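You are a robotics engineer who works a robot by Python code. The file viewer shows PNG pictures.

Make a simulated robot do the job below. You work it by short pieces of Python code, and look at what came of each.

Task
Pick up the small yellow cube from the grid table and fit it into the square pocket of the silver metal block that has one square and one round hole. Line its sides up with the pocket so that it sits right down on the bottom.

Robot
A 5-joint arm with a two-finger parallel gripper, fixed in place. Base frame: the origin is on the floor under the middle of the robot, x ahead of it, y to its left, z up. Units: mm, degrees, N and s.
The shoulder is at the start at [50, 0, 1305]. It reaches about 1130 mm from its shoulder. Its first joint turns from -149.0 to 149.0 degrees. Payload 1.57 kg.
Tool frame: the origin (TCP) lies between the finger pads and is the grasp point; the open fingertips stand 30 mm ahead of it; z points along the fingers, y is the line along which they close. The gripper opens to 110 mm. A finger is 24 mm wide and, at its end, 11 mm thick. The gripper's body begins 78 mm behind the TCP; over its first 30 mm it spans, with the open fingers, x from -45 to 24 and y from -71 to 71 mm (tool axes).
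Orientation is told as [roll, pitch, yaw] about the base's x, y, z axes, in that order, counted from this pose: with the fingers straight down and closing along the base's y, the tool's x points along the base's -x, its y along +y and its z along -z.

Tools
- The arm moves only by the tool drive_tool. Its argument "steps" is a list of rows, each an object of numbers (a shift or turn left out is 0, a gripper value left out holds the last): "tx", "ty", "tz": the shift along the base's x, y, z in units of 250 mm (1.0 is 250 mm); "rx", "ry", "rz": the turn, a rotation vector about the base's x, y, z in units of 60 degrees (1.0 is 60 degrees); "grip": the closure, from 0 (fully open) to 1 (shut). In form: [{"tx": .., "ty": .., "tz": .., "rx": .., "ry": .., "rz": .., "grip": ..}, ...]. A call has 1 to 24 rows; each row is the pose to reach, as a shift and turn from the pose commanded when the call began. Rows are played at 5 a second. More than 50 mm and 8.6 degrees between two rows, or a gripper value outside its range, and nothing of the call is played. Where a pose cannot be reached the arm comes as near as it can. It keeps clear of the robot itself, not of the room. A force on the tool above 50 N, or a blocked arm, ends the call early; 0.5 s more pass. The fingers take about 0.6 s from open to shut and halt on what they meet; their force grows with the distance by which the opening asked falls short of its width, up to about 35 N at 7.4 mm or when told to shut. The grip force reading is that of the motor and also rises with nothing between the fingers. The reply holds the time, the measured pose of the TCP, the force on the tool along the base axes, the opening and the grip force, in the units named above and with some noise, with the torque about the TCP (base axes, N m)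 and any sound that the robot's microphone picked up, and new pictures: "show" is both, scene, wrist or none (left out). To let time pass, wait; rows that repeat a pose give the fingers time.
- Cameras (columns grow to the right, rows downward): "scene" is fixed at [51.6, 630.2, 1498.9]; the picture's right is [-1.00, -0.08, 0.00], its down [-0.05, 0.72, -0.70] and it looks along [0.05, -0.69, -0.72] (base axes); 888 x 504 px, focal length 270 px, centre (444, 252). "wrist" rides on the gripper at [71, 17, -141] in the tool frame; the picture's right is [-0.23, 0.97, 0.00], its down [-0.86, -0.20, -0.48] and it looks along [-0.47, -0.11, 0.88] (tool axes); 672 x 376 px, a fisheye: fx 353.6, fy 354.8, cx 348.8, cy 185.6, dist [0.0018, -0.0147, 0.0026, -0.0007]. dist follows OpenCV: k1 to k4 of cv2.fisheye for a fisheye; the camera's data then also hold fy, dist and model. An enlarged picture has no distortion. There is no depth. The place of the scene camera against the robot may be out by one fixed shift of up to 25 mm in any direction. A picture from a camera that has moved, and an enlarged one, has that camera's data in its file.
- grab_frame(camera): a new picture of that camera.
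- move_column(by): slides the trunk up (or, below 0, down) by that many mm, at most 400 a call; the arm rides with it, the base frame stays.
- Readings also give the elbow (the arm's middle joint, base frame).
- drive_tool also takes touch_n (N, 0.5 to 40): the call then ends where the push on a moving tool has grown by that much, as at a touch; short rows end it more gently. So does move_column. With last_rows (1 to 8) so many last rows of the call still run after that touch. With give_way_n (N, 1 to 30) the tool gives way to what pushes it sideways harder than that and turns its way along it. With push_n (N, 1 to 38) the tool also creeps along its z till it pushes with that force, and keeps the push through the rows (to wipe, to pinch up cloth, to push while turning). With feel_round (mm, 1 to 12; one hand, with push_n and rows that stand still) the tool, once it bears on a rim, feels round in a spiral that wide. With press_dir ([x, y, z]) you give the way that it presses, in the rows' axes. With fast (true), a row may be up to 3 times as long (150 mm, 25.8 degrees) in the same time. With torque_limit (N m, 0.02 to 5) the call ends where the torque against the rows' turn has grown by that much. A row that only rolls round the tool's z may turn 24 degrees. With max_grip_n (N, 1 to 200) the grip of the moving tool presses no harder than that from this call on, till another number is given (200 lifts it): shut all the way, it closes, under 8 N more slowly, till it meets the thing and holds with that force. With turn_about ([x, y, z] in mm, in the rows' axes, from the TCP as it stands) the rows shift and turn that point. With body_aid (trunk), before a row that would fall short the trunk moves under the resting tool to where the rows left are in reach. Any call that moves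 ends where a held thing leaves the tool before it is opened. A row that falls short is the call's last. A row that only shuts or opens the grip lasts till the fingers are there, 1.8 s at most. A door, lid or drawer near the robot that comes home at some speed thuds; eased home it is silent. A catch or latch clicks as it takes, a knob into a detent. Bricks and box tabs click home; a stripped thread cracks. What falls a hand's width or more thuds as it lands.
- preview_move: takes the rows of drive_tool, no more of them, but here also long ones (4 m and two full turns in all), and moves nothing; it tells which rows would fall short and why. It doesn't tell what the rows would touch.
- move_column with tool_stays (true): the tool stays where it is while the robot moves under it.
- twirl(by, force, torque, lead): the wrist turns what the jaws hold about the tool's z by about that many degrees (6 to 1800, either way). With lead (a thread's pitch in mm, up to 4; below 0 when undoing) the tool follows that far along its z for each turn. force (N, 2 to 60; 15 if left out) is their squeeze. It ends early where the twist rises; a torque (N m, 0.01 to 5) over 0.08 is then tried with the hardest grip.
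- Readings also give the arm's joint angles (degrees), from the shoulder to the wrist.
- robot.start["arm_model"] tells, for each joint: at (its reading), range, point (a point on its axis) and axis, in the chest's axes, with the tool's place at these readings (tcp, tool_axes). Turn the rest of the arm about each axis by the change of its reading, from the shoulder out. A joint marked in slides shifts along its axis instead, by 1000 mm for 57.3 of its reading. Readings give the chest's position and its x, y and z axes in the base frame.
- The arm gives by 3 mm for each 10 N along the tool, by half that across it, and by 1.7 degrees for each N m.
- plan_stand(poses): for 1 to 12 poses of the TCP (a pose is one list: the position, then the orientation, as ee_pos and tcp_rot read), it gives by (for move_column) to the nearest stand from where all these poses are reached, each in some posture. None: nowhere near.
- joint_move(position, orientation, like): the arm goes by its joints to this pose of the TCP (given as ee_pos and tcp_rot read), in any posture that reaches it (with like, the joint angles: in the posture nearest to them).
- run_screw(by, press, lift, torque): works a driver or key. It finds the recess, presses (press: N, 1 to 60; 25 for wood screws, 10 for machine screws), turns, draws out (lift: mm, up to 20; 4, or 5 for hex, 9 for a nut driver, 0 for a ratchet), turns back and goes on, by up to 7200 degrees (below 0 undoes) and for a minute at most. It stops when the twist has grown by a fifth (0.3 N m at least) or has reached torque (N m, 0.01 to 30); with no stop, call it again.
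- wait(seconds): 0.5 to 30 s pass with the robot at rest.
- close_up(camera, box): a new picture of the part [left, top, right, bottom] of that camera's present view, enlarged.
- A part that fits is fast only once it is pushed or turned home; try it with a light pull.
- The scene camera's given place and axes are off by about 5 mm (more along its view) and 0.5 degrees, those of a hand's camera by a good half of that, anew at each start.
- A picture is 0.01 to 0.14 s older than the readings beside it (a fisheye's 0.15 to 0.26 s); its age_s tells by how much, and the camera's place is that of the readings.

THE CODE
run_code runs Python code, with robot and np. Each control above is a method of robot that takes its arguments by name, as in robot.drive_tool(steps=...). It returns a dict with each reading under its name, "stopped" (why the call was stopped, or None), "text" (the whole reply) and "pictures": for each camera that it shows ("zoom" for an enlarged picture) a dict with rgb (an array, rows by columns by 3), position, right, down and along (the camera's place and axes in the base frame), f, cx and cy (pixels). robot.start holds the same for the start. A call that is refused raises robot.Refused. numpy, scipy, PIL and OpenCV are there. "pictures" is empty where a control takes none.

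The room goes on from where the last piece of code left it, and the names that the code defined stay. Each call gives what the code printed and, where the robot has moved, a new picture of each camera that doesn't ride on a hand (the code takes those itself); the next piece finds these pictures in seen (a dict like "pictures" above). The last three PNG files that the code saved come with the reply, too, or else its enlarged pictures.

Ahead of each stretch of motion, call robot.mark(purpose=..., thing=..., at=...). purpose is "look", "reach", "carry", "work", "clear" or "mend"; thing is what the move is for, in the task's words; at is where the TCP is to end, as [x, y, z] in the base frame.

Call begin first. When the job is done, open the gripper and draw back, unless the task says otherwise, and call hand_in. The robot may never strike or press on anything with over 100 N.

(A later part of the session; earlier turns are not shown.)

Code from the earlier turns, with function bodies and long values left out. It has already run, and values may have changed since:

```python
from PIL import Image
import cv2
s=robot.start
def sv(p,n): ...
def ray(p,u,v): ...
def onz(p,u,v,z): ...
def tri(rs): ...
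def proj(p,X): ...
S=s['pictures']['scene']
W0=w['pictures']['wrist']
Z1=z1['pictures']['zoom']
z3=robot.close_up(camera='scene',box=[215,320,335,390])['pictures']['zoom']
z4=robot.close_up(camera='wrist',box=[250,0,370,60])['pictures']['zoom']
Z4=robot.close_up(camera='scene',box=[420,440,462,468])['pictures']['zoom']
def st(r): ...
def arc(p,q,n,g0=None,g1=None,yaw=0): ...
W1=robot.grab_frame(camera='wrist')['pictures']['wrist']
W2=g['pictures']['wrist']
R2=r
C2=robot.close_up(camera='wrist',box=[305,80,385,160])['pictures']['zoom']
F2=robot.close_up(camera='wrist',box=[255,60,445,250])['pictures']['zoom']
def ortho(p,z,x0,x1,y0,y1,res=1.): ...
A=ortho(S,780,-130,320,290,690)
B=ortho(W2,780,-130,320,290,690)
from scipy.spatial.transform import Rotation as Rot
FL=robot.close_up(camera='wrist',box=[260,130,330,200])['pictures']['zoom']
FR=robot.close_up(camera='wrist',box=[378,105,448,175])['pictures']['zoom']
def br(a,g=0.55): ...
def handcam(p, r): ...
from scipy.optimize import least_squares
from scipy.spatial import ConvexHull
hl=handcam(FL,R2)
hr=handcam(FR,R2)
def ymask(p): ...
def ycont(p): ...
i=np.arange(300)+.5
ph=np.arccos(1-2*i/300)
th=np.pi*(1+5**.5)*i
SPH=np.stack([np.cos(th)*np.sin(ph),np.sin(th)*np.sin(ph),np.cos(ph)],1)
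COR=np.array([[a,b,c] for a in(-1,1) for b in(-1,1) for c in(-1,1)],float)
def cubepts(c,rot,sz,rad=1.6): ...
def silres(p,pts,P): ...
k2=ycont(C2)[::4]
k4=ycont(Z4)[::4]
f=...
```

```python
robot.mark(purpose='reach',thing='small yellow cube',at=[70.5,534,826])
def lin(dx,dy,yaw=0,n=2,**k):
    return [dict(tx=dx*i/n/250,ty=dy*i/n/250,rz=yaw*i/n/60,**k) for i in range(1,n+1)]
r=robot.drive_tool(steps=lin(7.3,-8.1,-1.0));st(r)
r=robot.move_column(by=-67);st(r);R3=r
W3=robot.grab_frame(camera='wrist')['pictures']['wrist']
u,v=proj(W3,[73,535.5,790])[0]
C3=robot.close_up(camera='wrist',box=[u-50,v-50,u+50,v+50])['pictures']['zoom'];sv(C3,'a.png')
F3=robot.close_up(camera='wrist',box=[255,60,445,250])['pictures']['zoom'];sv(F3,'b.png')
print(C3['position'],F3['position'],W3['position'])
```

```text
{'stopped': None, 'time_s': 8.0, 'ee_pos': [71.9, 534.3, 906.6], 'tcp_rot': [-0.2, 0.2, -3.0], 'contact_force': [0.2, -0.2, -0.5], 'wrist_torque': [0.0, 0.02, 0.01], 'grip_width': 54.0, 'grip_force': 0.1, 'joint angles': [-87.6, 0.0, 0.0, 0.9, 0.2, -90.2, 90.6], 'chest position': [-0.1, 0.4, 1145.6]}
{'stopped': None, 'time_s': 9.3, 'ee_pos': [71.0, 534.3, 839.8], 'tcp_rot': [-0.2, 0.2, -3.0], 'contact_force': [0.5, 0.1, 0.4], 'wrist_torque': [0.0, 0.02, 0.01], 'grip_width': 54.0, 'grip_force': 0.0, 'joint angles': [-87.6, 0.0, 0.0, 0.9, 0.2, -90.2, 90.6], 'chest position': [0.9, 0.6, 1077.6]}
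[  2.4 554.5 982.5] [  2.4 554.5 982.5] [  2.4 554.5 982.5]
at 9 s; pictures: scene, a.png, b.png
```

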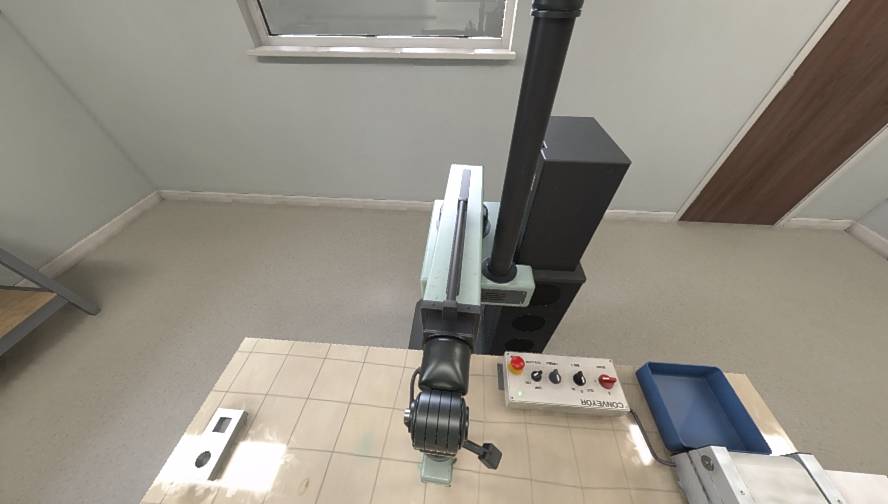

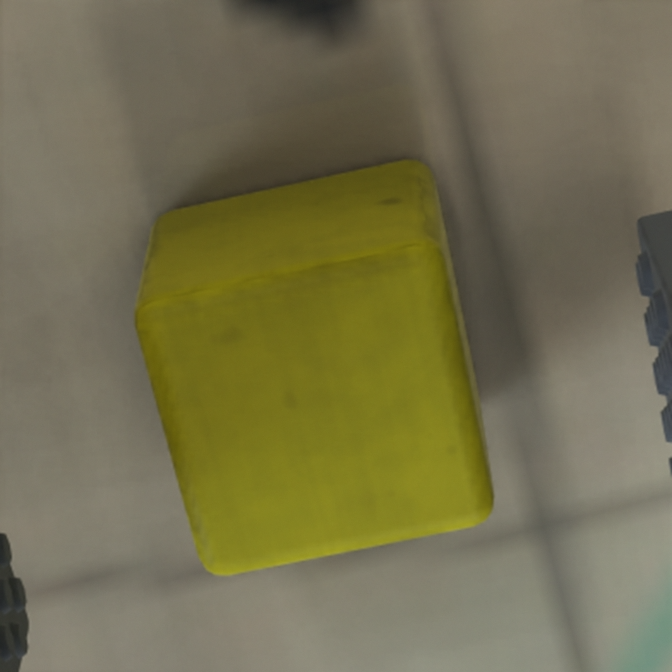

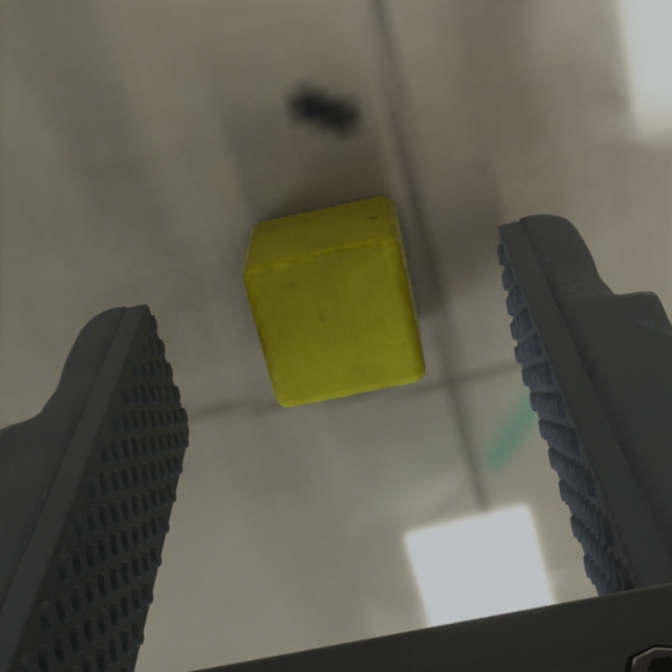

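```python
def ymask(p,thr=0.55):
    a=cv2.GaussianBlur(p['rgb'],(0,0),1).astype(float)
    sat=1-a[...,2]/(a[...,1]+1)
    m=((sat>thr)&(a[...,1]>25)).astype(np.uint8)
    m=cv2.morphologyEx(m,cv2.MORPH_OPEN,np.ones((5,5),np.uint8))
    n,l,stt,_=cv2.connectedComponentsWithStats(m);i=1+np.argmax(stt[1:,4])
    return (l==i).astype(np.uint8)
k2=ycont(C2)[::4];k3=ycont(C3)[::4]
def draw(p,P,k=None):
    im=br(p['rgb'],0.7).copy();uv=proj(p,P);h=uv[ConvexHull(uv).vertices]
    cv2.polylines(im,[np.round(h*16).astype(np.int32)],True,(255,0,0),1,cv2.LINE_AA,4)
    if k is not None:
        for a in k: im[int(a[1]),int(a[0])]=(0,0,255)
    return im
C3b=dict(C3);C3b['position']=np.array([2.4,554.5,981.3])
for c3 in (C3,C3b):
  def mk(x): return cubepts([x[0],x[1],x[6]-x[5]/2],[0,0,x[2]],[x[3],x[3],x[5]],x[4])
  f=least_squares(lambda x:np.r_[silres(C2,k2,mk(x)+[x[7],x[8],0]),silres(c3,k3,mk(x)),x[7:9]*3],[73,536,-3,25.5,1.6,25.5,803,0,0],loss='soft_l1');print(f.x,f.fun.std())
x=f.x
Image.fromarray(np.hstack([draw(C2,mk(x)+[x[7],x[8],0],k2),draw(C3b,mk(x),k3)])).save('a.png')
for a,b in (((303,79),(324,110)),((401,294),(449,381)),((437,360),(495,466))):
    F3b=dict(F3);F3b['position']=C3b['position'];print(tri([ray(F2,*a),ray(F3b,*b)]))
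print(onz(F3b,147,305,809.8),onz(F3b,189,436,809.8),onz(F3b,498,226,809.8))
```

```text
[ 69.73  534.742  -3.37   23.961   1.633  25.79  814.985  -0.373   1.897] 1.2362853314956985
[ 70.96  534.38   -3.37   24.399   1.663  26.261 810.723  -0.259   1.769] 1.2329351851269743
(array([ 44.57 , 540.798, 776.479]), [np.float64(0.9849778826052168), np.float64(0.9849778826054778)])
(array([ 99.666, 549.714, 778.877]), [np.float64(1.0351953703933265), np.float64(1.0351953703934516)])
(array([115.54 , 554.338, 787.063]), [np.float64(1.1372196292745704), np.float64(1.1372196292745544)])
[ 59.155 507.097 809.8  ] [ 82.947 505.677 809.8  ] [ 61.828 562.713 809.8  ]
at 9 s; pictures: a.png
```

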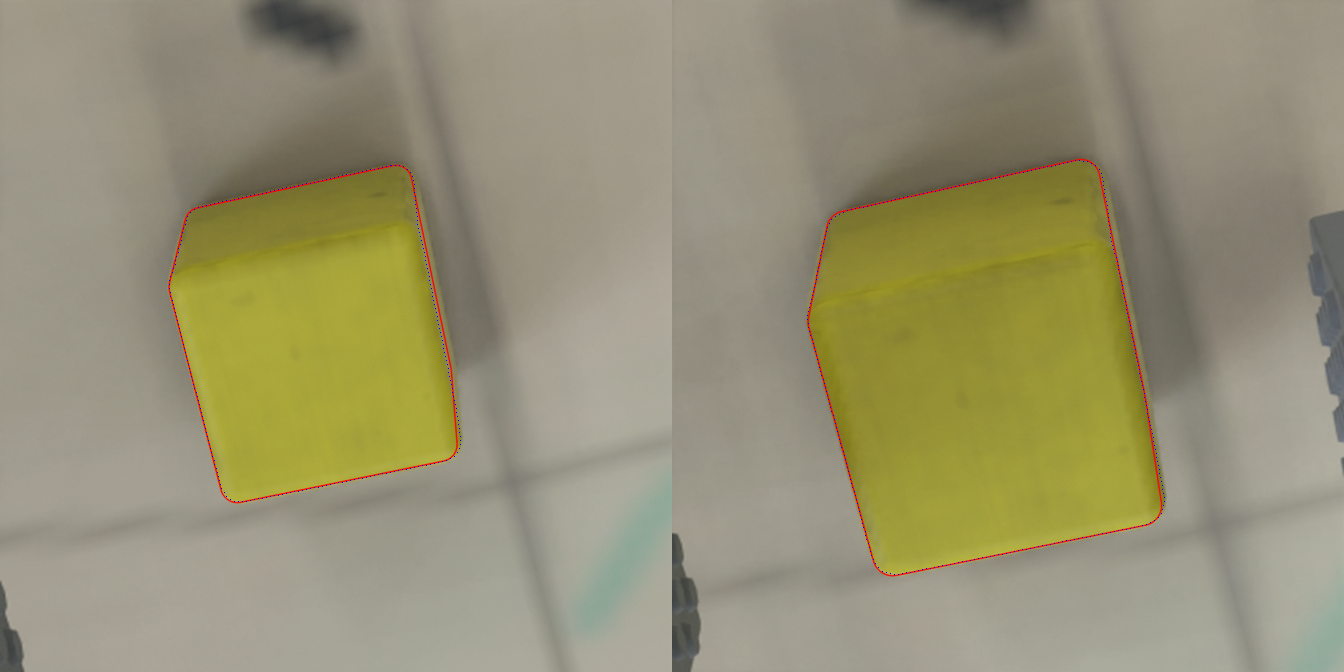

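```python
from scipy.ndimage import map_coordinates, gaussian_filter
def subedge(p,k,L=7):
    a=p['rgb'].astype(float);ch=gaussian_filter(a[...,1]-a[...,2],1.0)
    t=np.roll(k,-2,0)-np.roll(k,2,0);n=np.stack([t[:,1],-t[:,0]],1);n/=np.linalg.norm(n,axis=1)[:,None]
    n*=np.sign(((k-k.mean(0))*n).sum(1))[:,None]
    ss=np.arange(-L,L+.01,.1);out=[]
    for q,m in zip(k,n):
        pr=map_coordinates(ch,[q[1]+ss*m[1],q[0]+ss*m[0]],order=3,prefilter=False)
        out.append(q+m*ss[np.argmin(np.gradient(pr))])
    return np.array(out),n
e2,n2=subedge(C2,k2);e3,n3=subedge(C3,k3)
m2=~((n2[:,0]>.6)&(e2[:,1]<425));m3=~((n3[:,0]>.6)&(e3[:,1]<480))
for cub in (0,10):
  f=least_squares(lambda x:np.r_[silres(C2,e2[m2],mk(x)+[x[7],x[8],0]),silres(C3b,e3[m3],mk(x)),x[7:9]*3,cub*(x[3]-x[5])*np.ones(20)],[73,536,-3,25.5,1.6,25.5,803,0,0],loss='soft_l1');print(f.x,f.fun.std())
W3b=dict(W3);W3b['position']=C3b['position']
A=ortho(W2,777,-60,200,290,790,.5);B=ortho(W3b,777,-60,200,290,790,.5)
Image.fromarray(np.hstack([A,B])).save('a.png')
def hp(a):
    g=a.astype(np.float32).mean(2);return cv2.GaussianBlur(g,(0,0),1.5)/(cv2.GaussianBlur(g,(0,0),8)+1)
Ah,Bh=hp(A),hp(B)
for X,Y in [(72,366),(44,542),(99,550),(101,646),(105,747),(-8,555),(-18,465),(-5,647)]:
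    u,v=int((X+60)*2),int((Y-290)*2)
    m=cv2.matchTemplate(Bh[v-32:v+32,u-32:u+32],Ah[v-20:v+20,u-20:u+20],cv2.TM_CCOEFF_NORMED)
    m=cv2.resize(m,None,fx=9,fy=9,interpolation=cv2.INTER_CUBIC);j,i=np.unravel_index(m.argmax(),m.shape)
    print(X,Y,((i-4)/9-12)/2,((j-4)/9-12)/2,m.max())
```

```text
[ 71.594 534.285  -3.473  25.239   2.051  25.637 808.944  -0.397   1.865] 0.4479834503275933
[ 71.44  534.363  -3.511  25.296   2.093  25.306 809.238  -0.367   1.86 ] 0.47845242332645566
72 366 0.7777777777777777 -2.8333333333333335 0.9583357
44 542 0.7222222222222223 -1.7222222222222223 0.99905837
99 550 1.3888888888888893 -1.5 0.8515574
101 646 1.2777777777777777 -0.7222222222222223 0.99656045
105 747 1.3888888888888893 0.5 0.9974041
-8 555 6.166666666666666 -6.166666666666667 0.406335
-18 465 0.33333333333333304 -2.2222222222222223 0.97734904
-5 647 6.166666666666666 -4.722222222222222 0.7929634
at 9 s; pictures: a.png
```

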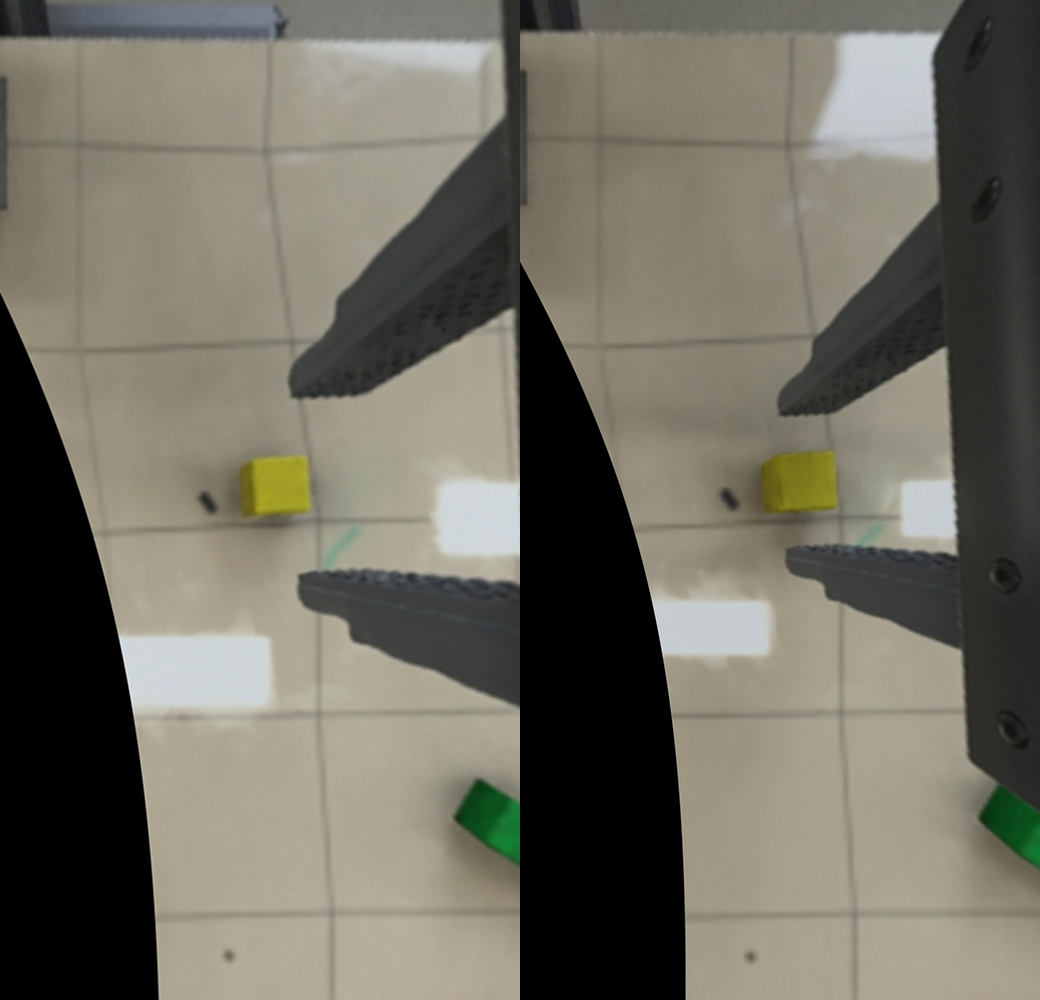

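```python
H0=handcam(W2,R2)
Ha=dict(H0);Ha['rgb']=W0['rgb'];Hb=dict(H0);Hb['rgb']=W2['rgb']
ims=[]
for Hh,wd in ((Ha,109.9),(Hb,54.0)):
    row=[]
    for sg in(-1,1):
        y=1.5+sg*wd/2
        im=ortho(Hh,-30,-16,20,y-12,y+11.99,.08)[:300,:450].copy();im=br(im,.7)
        cv2.line(im,(0,150),(449,150),(255,0,0),1);row.append(im)
        g=im[...,1].astype(float)
        # inner edge at x=2 mm
        pr=ortho(Hh,-30,-6,8,y-4,y+3.99,.08).astype(float).mean(2).mean(1)
        gr=np.abs(gaussian_filter(pr,3,order=1));print(wd,sg,y-4+gr.argmax()*.08)
    ims.append(np.hstack(row))
Image.fromarray(np.vstack(ims)).save('a.png')
```

```text
109.9 -1 -54.010000000000005
109.9 1 56.77
54.0 -1 -26.14
54.0 1 28.66
at 9 s; pictures: a.png
```

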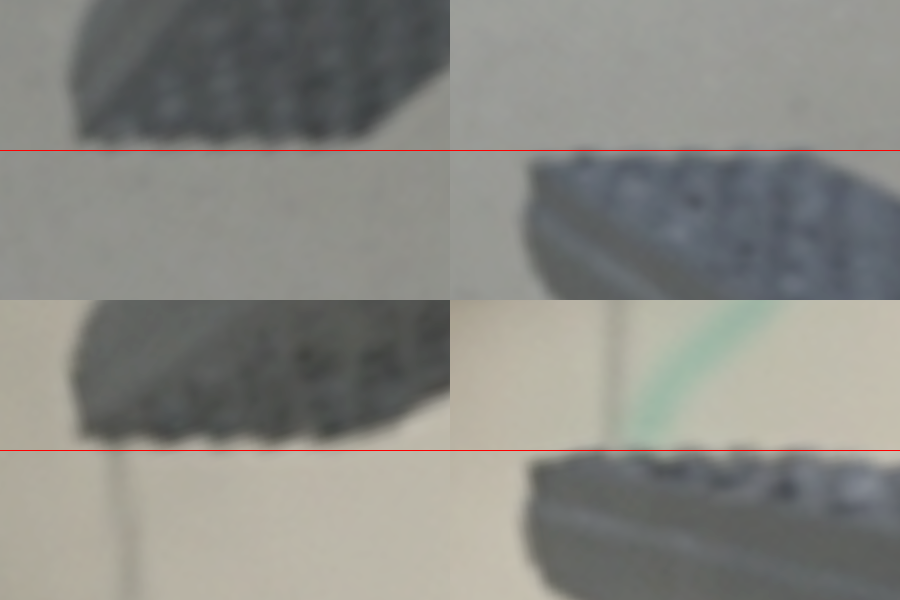

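```python
robot.mark(purpose='reach',thing='small yellow cube',at=[71,534,831])
r=robot.move_column(by=-9);st(r);R4=r
BOX=[300,95,400,195]
C4=robot.close_up(camera='wrist',box=BOX)['pictures']['zoom']
W4=robot.grab_frame(camera='wrist')['pictures']['wrist']
r=robot.drive_tool(steps=[dict(grip=1.0)],max_grip_n=16);st(r);R5=r
C5=robot.close_up(camera='wrist',box=BOX)['pictures']['zoom']
sv(C4,'a.png');sv(C5,'b.png');print(r['text'])
```

```text
{'stopped': None, 'time_s': 10.0, 'ee_pos': [72.0, 534.3, 830.0], 'tcp_rot': [-0.2, 0.1, -3.0], 'contact_force': [-0.7, 0.4, 0.1], 'wrist_torque': [0.02, -0.01, -0.02], 'grip_width': 54.0, 'grip_force': 0.0, 'joint angles': [-87.6, 0.0, 0.0, 0.9, 0.1, -90.2, 90.7], 'chest position': [-0.6, -0.3, 1068.1]}
{'stopped': None, 'time_s': 12.1, 'ee_pos': [72.3, 534.6, 830.4], 'tcp_rot': [-0.2, 0.0, -3.6], 'contact_force': [0.0, -0.5, -0.2], 'wrist_torque': [0.0, 0.0, 0.02], 'grip_width': 24.9, 'grip_force': 13.1, 'joint angles': [-87.6, 0.0, 0.0, 0.9, 0.1, -90.2, 91.1], 'chest position': [-0.6, -0.3, 1068.5]}
time_s: 12.1
ee_pos: [72.3, 534.6, 830.4]
tcp_rot: [-0.2, 0.0, -3.6]
contact_force: [0.0, -0.5, -0.2]
mean force: [0.09, -0.16, 0.05]
wrist_torque: [0.0, 0.0, 0.02]
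grip_width: 24.9
grip_force: 13.1
joint angles: [-87.6, 0.0, 0.0, 0.9, 0.1, -90.2, 91.1]
elbow: [68.6, 434.2, 1066.2]
joints allow a turn about the tool's z of: [80.0, -260.0]
trunk travel left (down, up): [-564.0, 406.0]
chest position: [-0.6, -0.3, 1068.5]
chest axes: [[1.0, 0.0, 0.0001], [0.0, 1.0, -0.0001], [-0.0001, 0.0001, 1.0]]
at 12 s; pictures: scene, a.png, b.png
```

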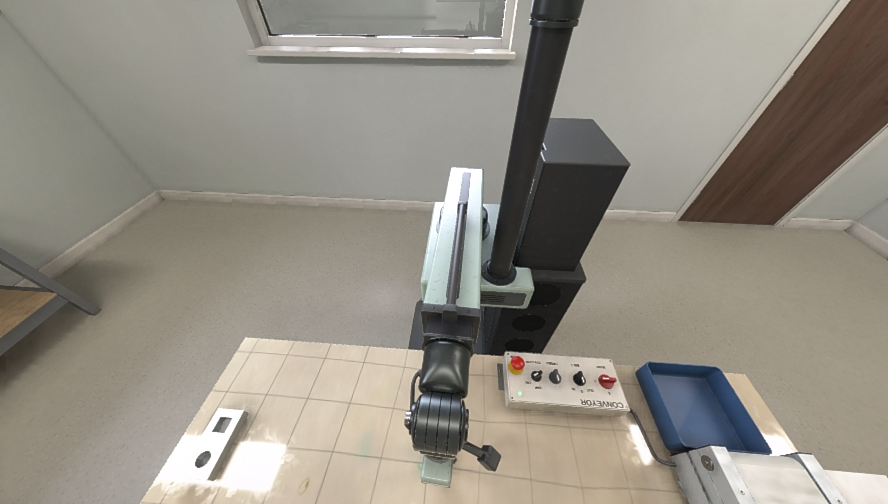

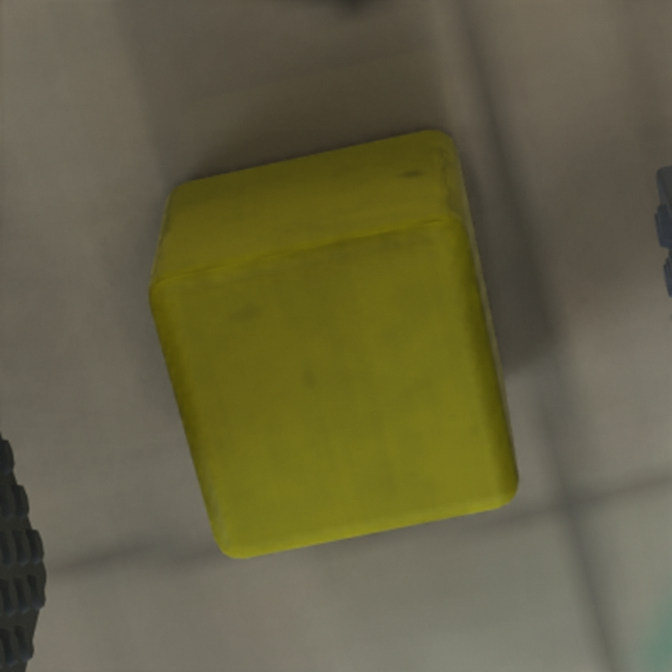

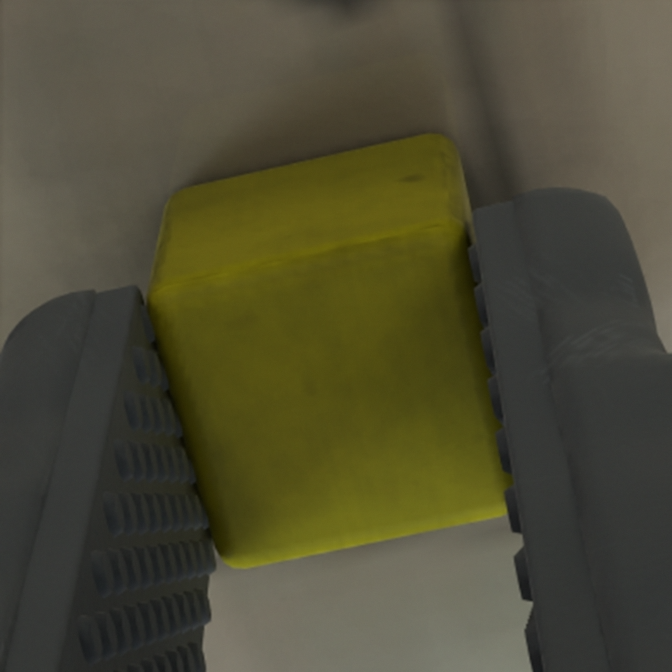

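```python
D5=robot.close_up(camera='wrist',box=[295,118,365,188])['pictures']['zoom']
C5=robot.close_up(camera='wrist',box=BOX)['pictures']['zoom']
W5=robot.grab_frame(camera='wrist')['pictures']['wrist']
Image.fromarray(br(D5['rgb'],.5)).resize((1008,1008),Image.LANCZOS).save('a.png')
def inhand(p):
    q=dict(p)
    for k in('position','right','down','along'):q[k]=H0[k]
    return q
k4=ycont(C4)[::4];e4,n4=subedge(C4,k4);m4=~((n4[:,0]>.6)&(e4[:,1]<470))
k5=ycont(C5)[::4];e5,n5=subedge(C5,k5);m5=~((n5[:,0]>.3)&(e5[:,1]>150))&~((e5[:,0]>460))
for sz in (25.3,26,26.5):
  for C,e,m in((C4,e4,m4),(C5,e5,m5)):
    f=least_squares(lambda x:np.r_[silres(inhand(C),e[m],cubepts(x[:3],x[3:6],sz,2.1)),x[3:5]*.5],[2,1,-36,0,0,0],loss='soft_l1');print(sz,f.x,f.fun.std(),'top',f.x[2]+sz/2)
print(onz(inhand(C5),139,286,-30),onz(inhand(C5),473,209,-30))
Image.fromarray(draw(inhand(C5),cubepts(f.x[:3],f.x[3:6],sz,2.1),e5[m5])).save('b.png')
```

```text
25.3 [  2.02    1.69  -38.364   0.049   0.28   -0.684] 0.3454132847015285 top -25.713917695661927
25.3 [  1.364   2.024 -35.222  -0.263  -0.358  -0.203] 0.6001195717072089 top -22.572052888569687
26 [  4.066   1.233 -43.554   0.078   0.293  -0.676] 0.35201520095065164 top -30.553926674348318
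26 [  3.414   1.569 -40.377  -0.221  -0.295  -0.198] 0.6054092284114289 top -27.37744775708692
26.5 [  5.527   0.907 -47.259   0.098   0.3    -0.671] 0.3601398542596026 top -34.00852189321807
26.5 [  4.878   1.244 -44.058  -0.193  -0.253  -0.195] 0.6104826564467997 top -30.807696807566785
[ -9.304 -11.609 -30.   ] [ -9.47   15.177 -30.   ]
at 12 s; pictures: a.png, b.png
```

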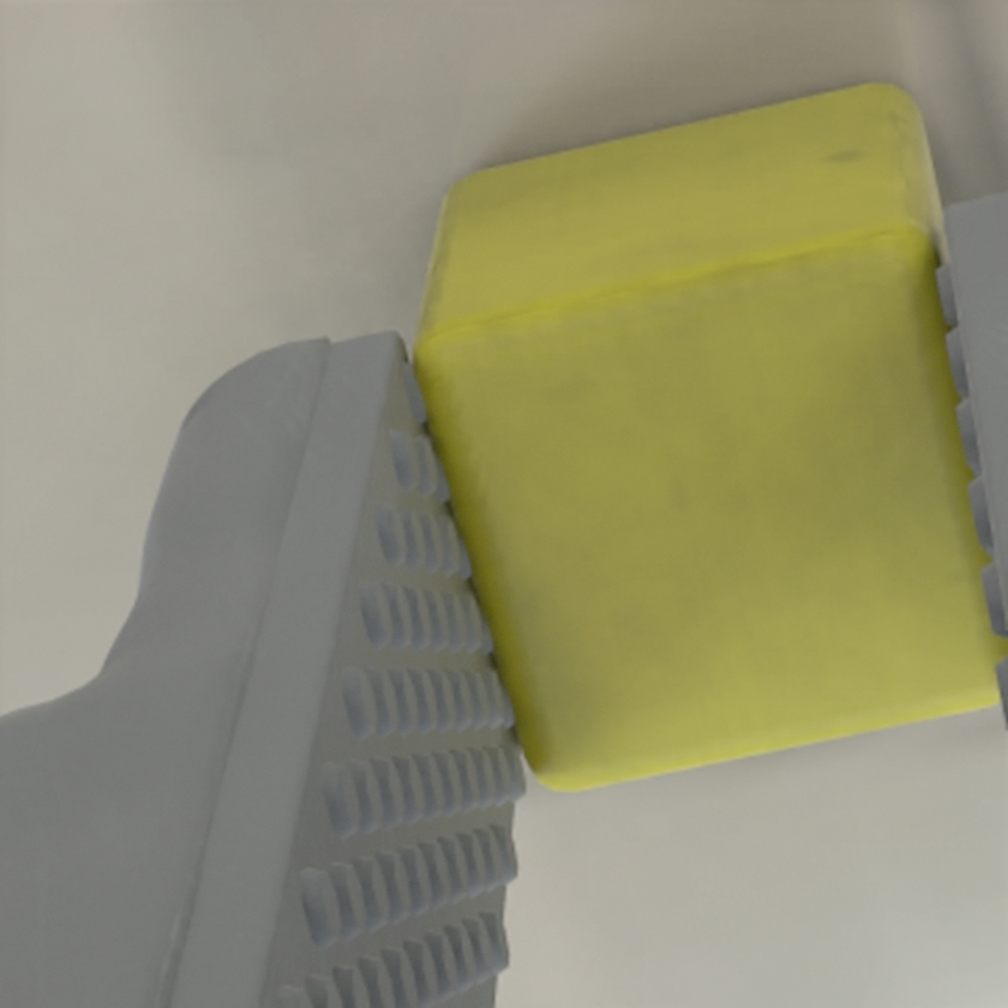

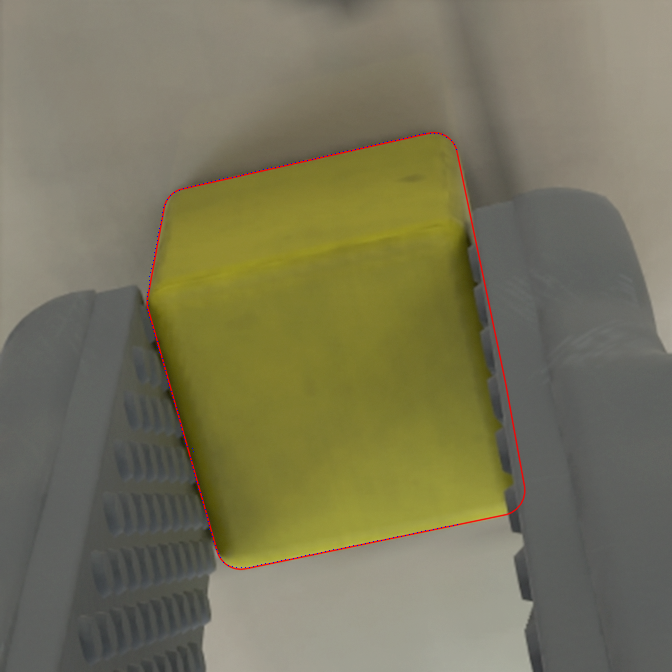

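```python
robot.mark(purpose='carry',thing='small yellow cube',at=[72,534,895])
r=robot.move_column(by=65);st(r);R6=r
C6=robot.close_up(camera='wrist',box=BOX)['pictures']['zoom']
W6=robot.grab_frame(camera='wrist')['pictures']['wrist']
sv(C6,'a.png');sv(W6,'b.png')
```

```text
{'stopped': None, 'time_s': 13.1, 'ee_pos': [71.9, 534.4, 896.4], 'tcp_rot': [-0.2, 0.0, -3.6], 'contact_force': [0.1, -0.5, -0.1], 'wrist_torque': [0.03, -0.03, 0.01], 'grip_width': 24.9, 'grip_force': 17.5, 'joint angles': [-87.6, 0.0, 0.0, 0.9, 0.1, -90.2, 91.2], 'chest position': [0.6, -1.0, 1135.9]}
at 13 s; pictures: scene, a.png, b.png
```

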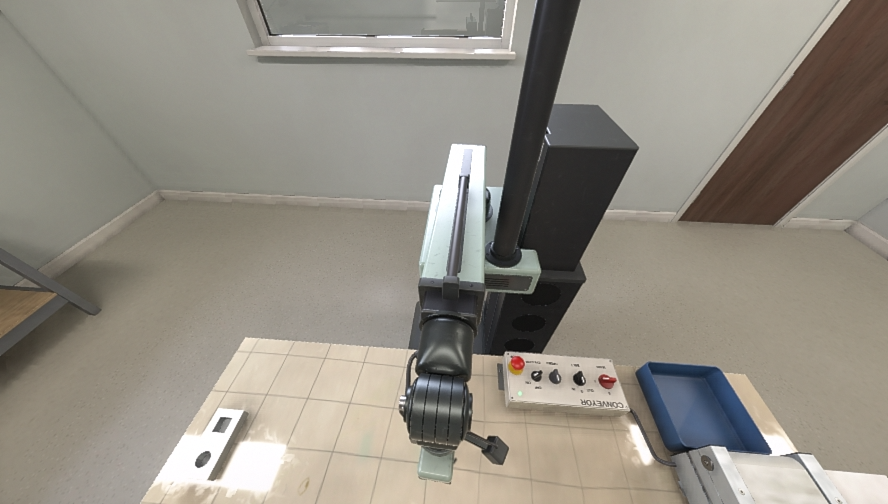

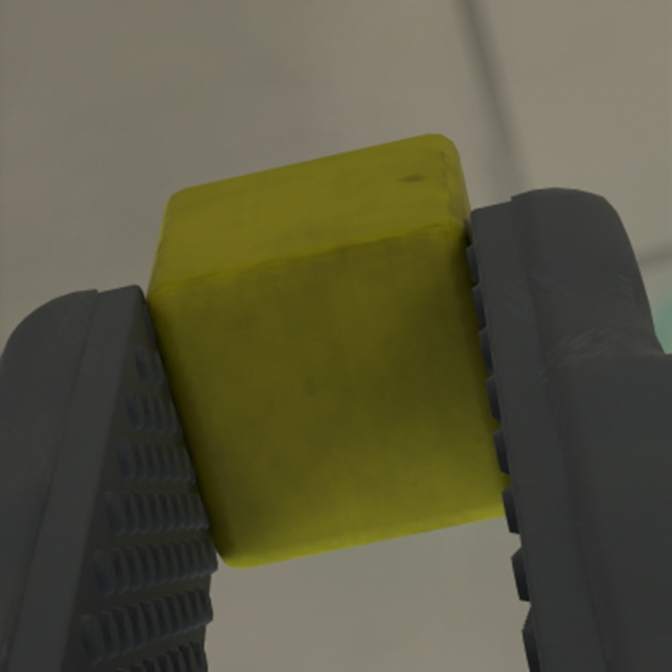

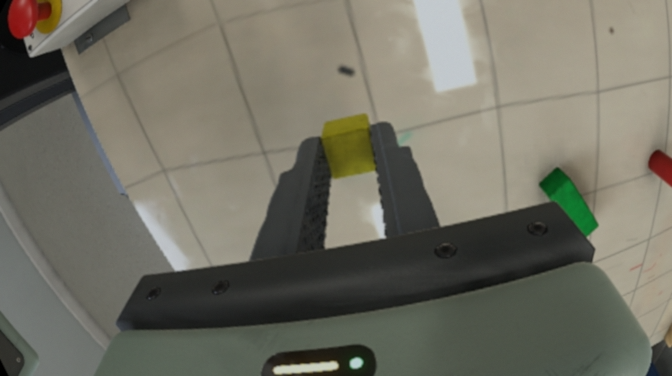

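```python
def ease(dx,dy,yaw,n,ramp=4):
    v=np.minimum(1,np.minimum(np.arange(1,n+1),np.arange(n,0,-1))/ramp);u=np.cumsum(v)/v.sum()
    return [dict(tx=float(dx*k/250),ty=float(dy*k/250),rz=float(yaw*k/60)) for k in u]
rows=ease(410,-10,3.3,15)
print(robot.preview_move(steps=rows)['text'])
robot.mark(purpose='carry',thing='small yellow cube',at=[550,519,896])
r=robot.drive_tool(steps=rows);st(r);R7=r
C7=robot.close_up(camera='wrist',box=BOX)['pictures']['zoom']
W7=robot.grab_frame(camera='wrist')['pictures']['wrist']
F7=robot.close_up(camera='wrist',box=[280,100,430,250])['pictures']['zoom']
S7=robot.close_up(camera='scene',box=[170,385,290,465])['pictures']['zoom']
sv(F7,'a.png');sv(W7,'b.png');sv(S7,'c.png')
```

```text
every row is in reach
{'stopped': None, 'time_s': 16.6, 'ee_pos': [481.3, 524.7, 896.1], 'tcp_rot': [0.0, 0.0, 0.1], 'contact_force': [0.9, 0.7, 0.5], 'wrist_torque': [-0.01, -0.04, 0.0], 'grip_width': 24.9, 'grip_force': 17.6, 'joint angles': [-50.6, 0.0, 0.0, 9.1, 0.0, -90.0, 50.5], 'chest position': [-0.0, -0.4, 1134.0]}
at 17 s; pictures: scene, a.png, b.png, c.png
```

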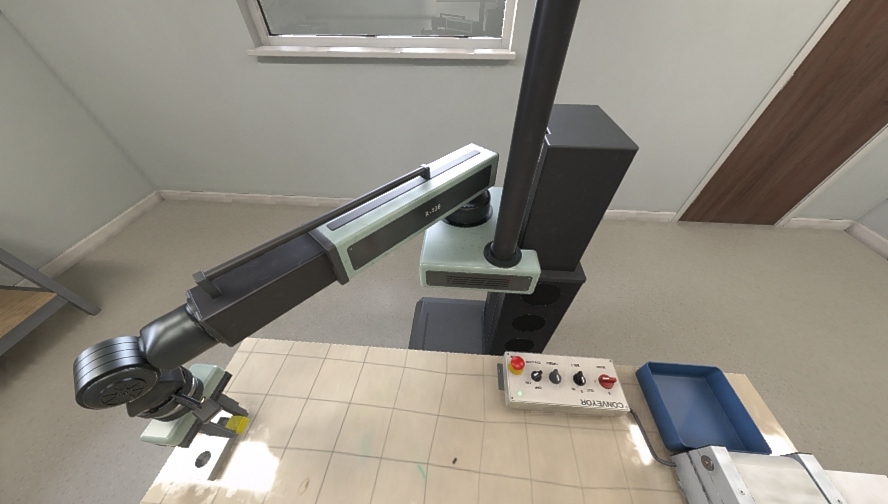

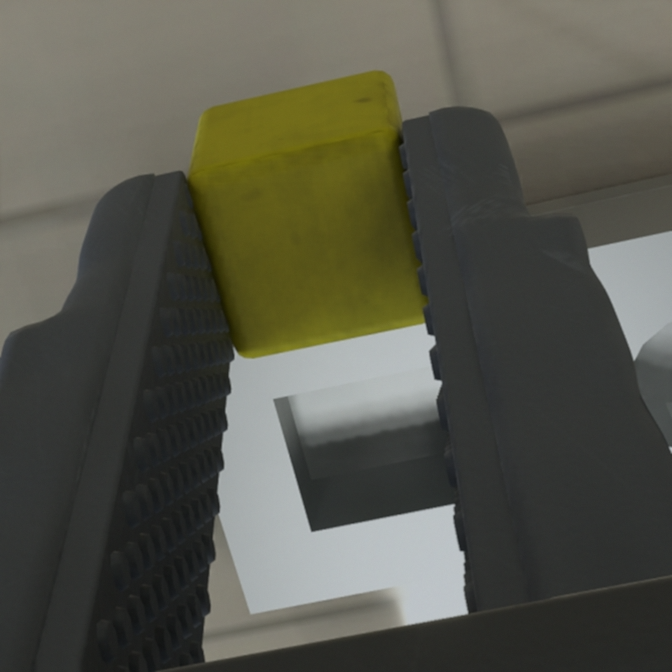

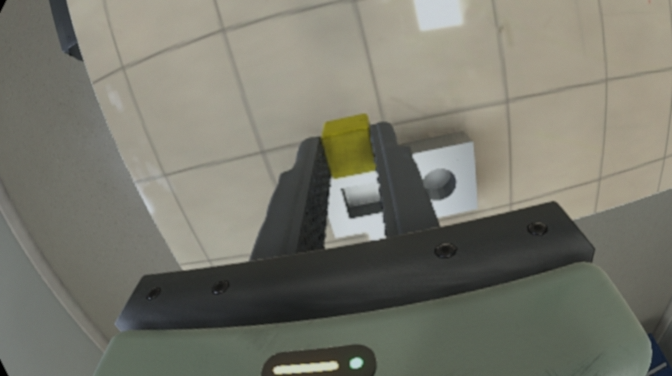

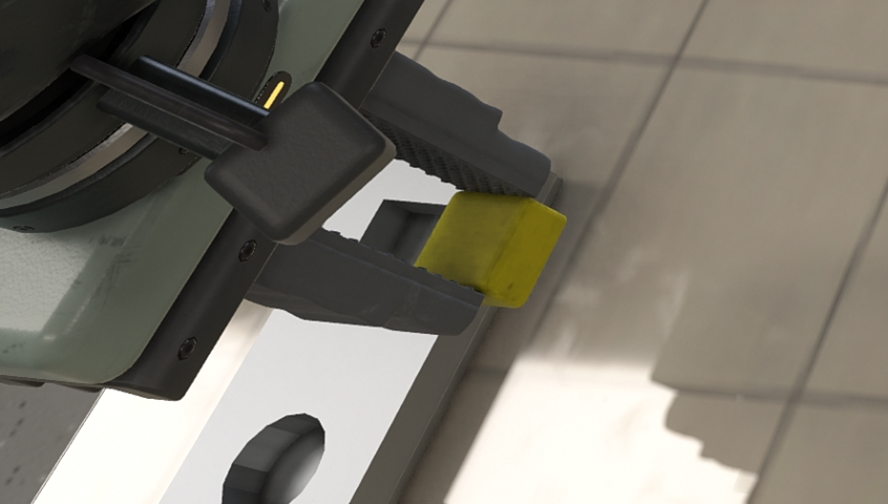

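```python
G7=robot.close_up(camera='wrist',box=[395,125,495,225])['pictures']['zoom']
P7=robot.close_up(camera='wrist',box=[320,165,400,245])['pictures']['zoom']
S7b=robot.close_up(camera='scene',box=[208,405,264,440])['pictures']['zoom']
sv(G7,'a.png');sv(P7,'b.png');Image.fromarray(br(S7b['rgb'],.6)).save('c.png')
print(F7['position'],handcam(F7,R7)['position'])
for z in (800,804,808):
    c=np.array([onz(F7,u,v,z) for u,v in [(273.5,399),(311,531),(453,504),(249.5,614),(218,517),(345,385.5)]]);print(z,'\n',c)
k7=ycont(C7)[::4];e7,n7=subedge(C7,k7);m7=~((n7[:,0]>.3)&(e7[:,1]>150))&~((e7[:,0]>460))&~((e7[:,0]<225)&(e7[:,1]>285))
m7|=(n7[:,1]>.9)&(e7[:,0]>235)&(e7[:,0]<495)
for sz in (25,25.4):
    f=least_squares(lambda x:np.r_[silres(inhand(C7),e7[m7],cubepts(x[:3],x[3:6],sz,2.1)),x[3:5]*.1],[2,1,-36,0,0,0],loss='soft_l1');print(sz,f.x,f.fun.std(),'top',f.x[2]+sz/2)
```

```text
[ 410.  541. 1036.] [-71.271  16.424 139.9  ]
800 
 [[536.644 505.904 800.   ]
 [565.434 506.113 800.   ]
 [565.484 532.841 800.   ]
 [581.389 490.389 800.   ]
 [558.559 490.09  800.   ]
 [536.825 518.79  800.   ]]
804 
 [[534.498 506.499 804.   ]
 [562.799 506.704 804.   ]
 [562.848 532.979 804.   ]
 [578.484 491.247 804.   ]
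 [556.041 490.953 804.   ]
 [534.676 519.166 804.   ]]
808 
 [[532.351 507.094 808.   ]
 [560.165 507.296 808.   ]
 [560.213 533.117 808.   ]
 [575.579 492.105 808.   ]
 [553.523 491.816 808.   ]
 [532.526 519.543 808.   ]]
25 [  0.686   2.091 -33.505   0.413  -0.097  -0.07 ] 0.21834010274411536 top -21.005128304690743
25.4 [  1.865   1.828 -36.469   0.427  -0.052  -0.06 ] 0.23523178118219001 top -23.768836578039778
at 17 s; pictures: a.png, b.png, c.png
```

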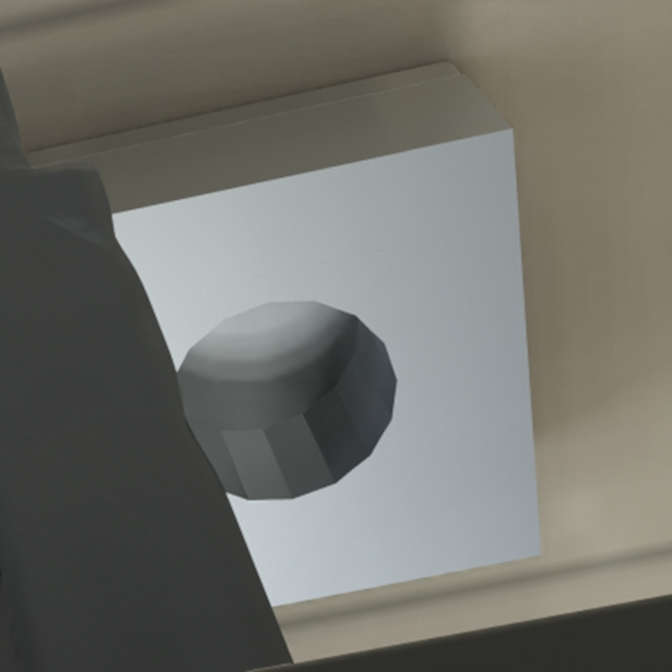

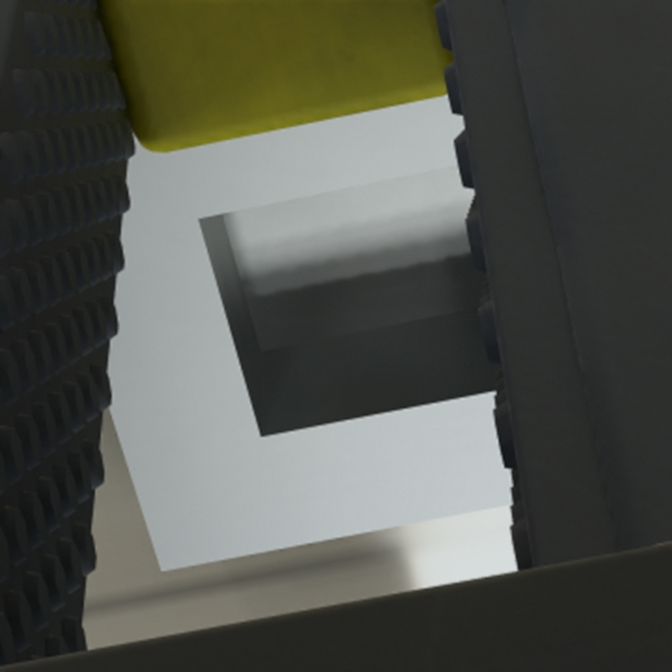

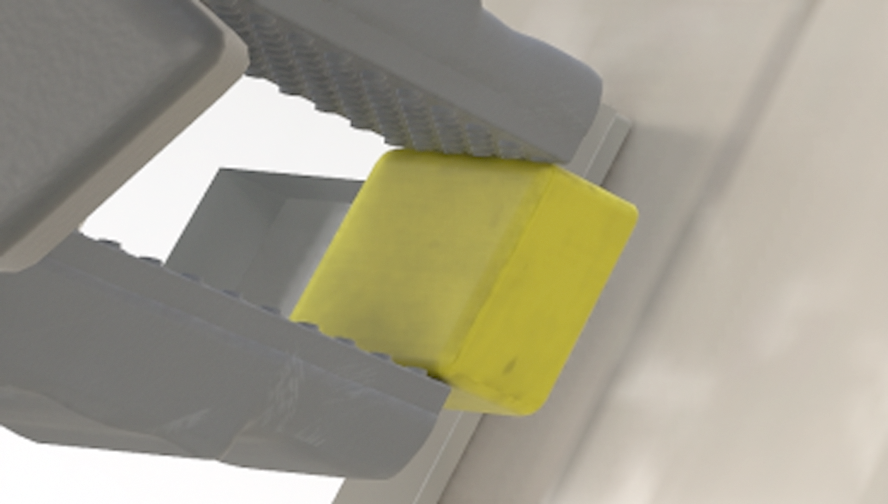

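```python
robot.mark(purpose='carry',thing='small yellow cube',at=[550.3,519.8,860])
r=robot.drive_tool(steps=ease(68.8,-4.8,0,5,3));st(r);R8=r
F8=robot.close_up(camera='wrist',box=[275,60,425,210])['pictures']['zoom']
W8=robot.grab_frame(camera='wrist')['pictures']['wrist']
r=robot.move_column(by=-35);st(r);R9=r
F9=robot.close_up(camera='wrist',box=[275,60,425,210])['pictures']['zoom']
W9=robot.grab_frame(camera='wrist')['pictures']['wrist']
S9=robot.close_up(camera='scene',box=[182,398,252,442])['pictures']['zoom']
sv(F8,'a.png');sv(F9,'b.png');sv(S9,'c.png')
```

```text
{'stopped': None, 'time_s': 17.9, 'ee_pos': [551.3, 520.3, 895.0], 'tcp_rot': [0.0, 0.0, 0.2], 'contact_force': [0.2, -0.5, 1.1], 'wrist_torque': [0.01, -0.01, 0.02], 'grip_width': 24.9, 'grip_force': 17.4, 'joint angles': [-46.1, 0.0, 0.0, 11.6, 0.0, -90.0, 45.9], 'chest position': [-0.0, -0.4, 1134.0]}
{'stopped': None, 'time_s': 18.8, 'ee_pos': [549.7, 519.6, 861.2], 'tcp_rot': [0.0, 0.0, 0.1], 'contact_force': [0.6, -0.1, -0.4], 'wrist_torque': [-0.02, -0.03, 0.0], 'grip_width': 24.9, 'grip_force': 17.3, 'joint angles': [-46.1, 0.0, 0.0, 11.6, 0.0, -90.0, 45.9], 'chest position': [-0.1, -1.2, 1098.7]}
at 19 s; pictures: scene, a.png, b.png, c.png
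```

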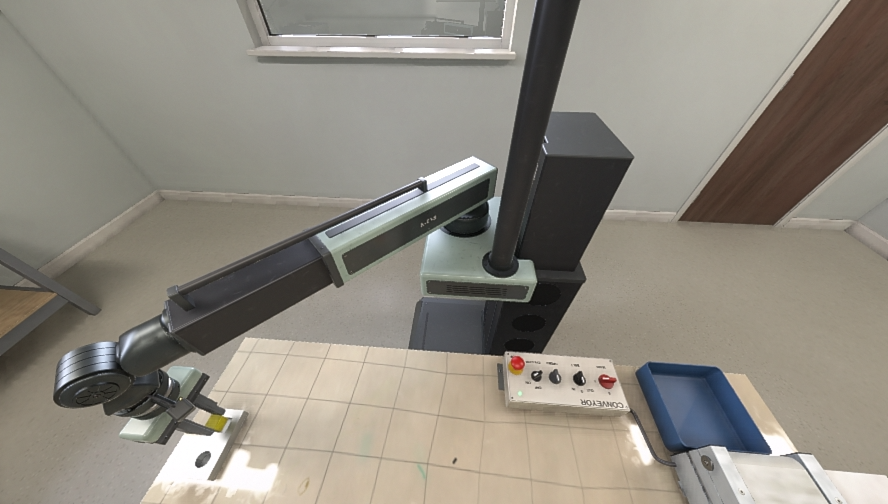

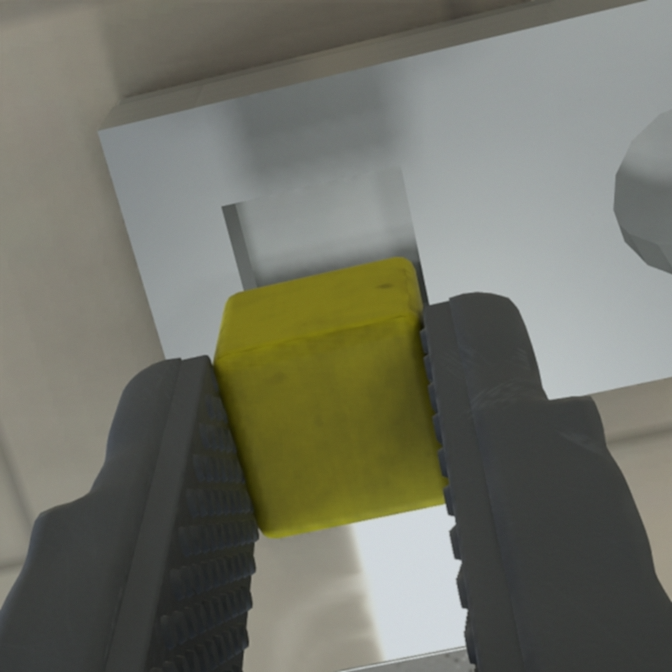

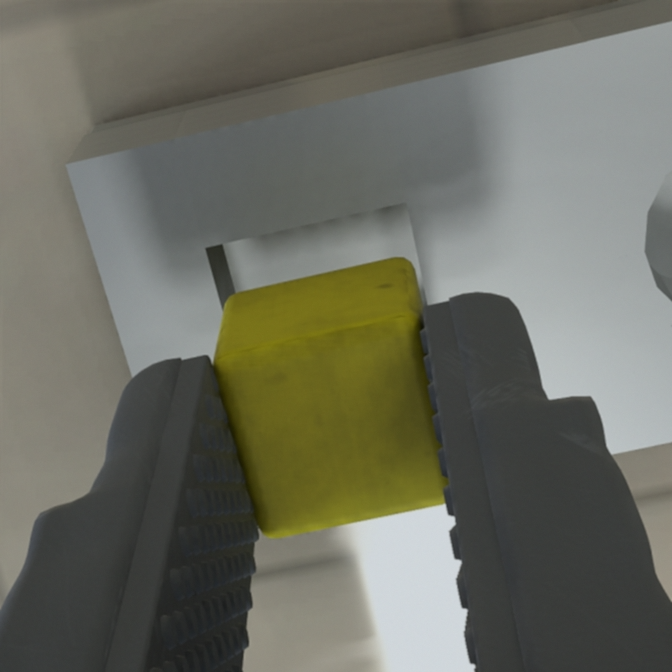

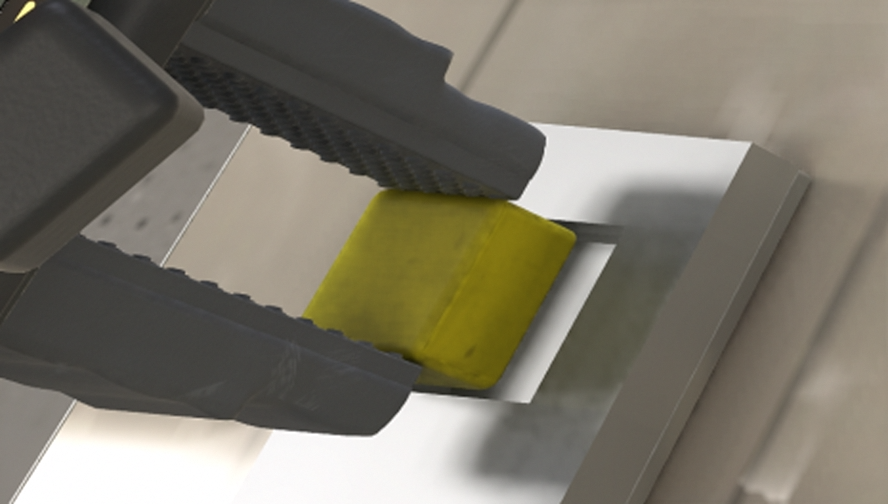

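```python
# mean camera axes in the hand
hs=[handcam(p,q) for p,q in((W0,s),(W2,R2),(W3,R3),(W4,R4),(W5,R5),(W6,R6),(W7,R7),(W8,R8),(W9,R9))]
for k in('position','right','down','along'):print(k,np.mean([h[k] for h in hs],0),H0[k],np.mean([p[k] for p in(W7,W8,W9)],0))
HW={k:np.mean([p[k] for p in(W7,W8,W9)],0) for k in('right','down','along')};HW['position']=np.zeros(3)
def rel(p):
    q=dict(p);q.update(HW);return q
C9=robot.close_up(camera='wrist',box=BOX)['pictures']['zoom']
def fitcube(C,sz):
    k=ycont(C)[::4];e,n=subedge(C,k);m=~((n[:,0]>.3)&(e[:,1]>150))&~((e[:,0]>460))&~((e[:,0]<225)&(e[:,1]>285))
    m|=(n[:,1]>.9)&(e[:,0]>235)&(e[:,0]<495)
    f=least_squares(lambda x:np.r_[silres(rel(C),e[m],cubepts(x[:3],x[3:6],sz,2.1)),x[3:5]*.1],[70,-16,-177,0,0,0],loss='soft_l1');return f.x
for sz in(25,25.4,25.8): print('cube',sz,fitcube(C9,sz))
for d in (196,198.5,201):
    a=np.array([onz(rel(F9),u,v,-d) for u,v in[(205.5,248),(407,203),(66,165),(671,22),(671,442)]])
    b=np.array([onz(rel(F8),u,v,-d-35) for u,v in[(221.5,207),(401.5,167),(98,131),(655,0),(671,377)]])
    c=np.array([onz(rel(P7),u,v,-d-35) for u,v in[(198.5,219),(261.5,436),(162,571)]])-[68.8,-4.8,0]
    print(d,'\n',np.hstack([a,b]),'\n',c, '\nwidth',a[4,0]-a[3,0],b[4,0]-b[3,0])
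print('scene pocket',onz(S9,529,403,804),onz(S9,623,226,804),onz(S9,751,142,804))
k=ycont(S9)[::4];e,n=subedge(S9,k);m=((e[:,0]>520)|((e[:,0]>435)&(e[:,1]>300))|((e[:,0]<375)&(e[:,1]<305)&(e[:,1]>200)))
for zc in(820,825,830):
    f=least_squares(lambda x:np.r_[silres(S9,e[m],cubepts([x[0],x[1],zc],x[3:6],x[2],2.1)),x[3:5]*.3],[550,526,25.5,0,0,0],loss='soft_l1');print(zc,f.x,f.fun.std())
```

```text
position [-70.588  17.18  141.161] [-68.813  17.416 141.154] [ 456.667  538.2   1024.533]
right [ 0.227  0.974 -0.   ] [0.229 0.973 0.001] [ 0.224  0.975 -0.   ]
down [ 0.855 -0.199  0.478] [ 0.854 -0.201  0.479] [ 0.856 -0.197  0.479]
along [ 0.466 -0.109 -0.878] [ 0.466 -0.109 -0.878] [ 0.466 -0.107 -0.878]
cube 25 [  69.49   -15.155 -174.7      0.192   -0.118    0.142]
cube 25.4 [  70.675  -15.417 -177.677    0.221   -0.062    0.153]
cube 25.8 [  71.859  -15.68  -180.653    0.25    -0.008    0.164]
196 
 [[  53.388  -29.445 -196.      57.181  -30.556 -231.   ]
 [  53.495   -1.916 -196.      57.395   -1.967 -231.   ]
 [  38.631  -44.27  -196.      41.708  -45.855 -231.   ]
 [  38.607   34.736 -196.      41.924   39.021 -231.   ]
 [  95.692   28.003 -196.     101.105   34.381 -231.   ]] 
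 [[  55.321  -29.85  -231.   ]
 [  83.628  -29.508 -231.   ]
 [  99.153  -44.724 -231.   ]] 
width 57.0852528957276 59.1804597237058
198.5 
 [[  54.069  -29.821 -198.5     57.8    -30.886 -233.5  ]
 [  54.177   -1.941 -198.5     58.017   -1.988 -233.5  ]
 [  39.124  -44.835 -198.5     42.16   -46.351 -233.5  ]
 [  39.099   35.179 -198.5     42.378   39.443 -233.5  ]
 [  96.913   28.361 -198.5    102.199   34.753 -233.5  ]] 
 [[  56.664  -30.225 -233.5  ]
 [  85.278  -29.879 -233.5  ]
 [ 100.971  -45.26  -233.5  ]] 
width 57.81338112143842 59.82094088954677
201 
 [[  54.75   -30.196 -201.      58.419  -31.217 -236.   ]
 [  54.86    -1.965 -201.      58.638   -2.009 -236.   ]
 [  39.617  -45.4   -201.      42.611  -46.847 -236.   ]
 [  39.592   35.622 -201.      42.832   39.866 -236.   ]
 [  98.133   28.718 -201.     103.293   35.125 -236.   ]] 
 [[  58.007  -30.6   -236.   ]
 [  86.927  -30.25  -236.   ]
 [ 102.789  -45.796 -236.   ]] 
width 58.54150934714922 60.46142205538774
scene pocket [536.402 540.945 804.   ] [536.777 511.594 804.   ] [520.387 495.673 804.   ]
820 [554.655 526.762  26.32   -0.64   -1.147  -0.94 ] 2.545730959852535
825 [550.95  527.525  26.134  -0.645  -1.125  -0.943] 2.5495945000454765
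830 [547.245 528.288  25.948  -0.65   -1.1    -0.945] 2.5535267267468247
at 19 s; pictures: 075_zoom.png
```

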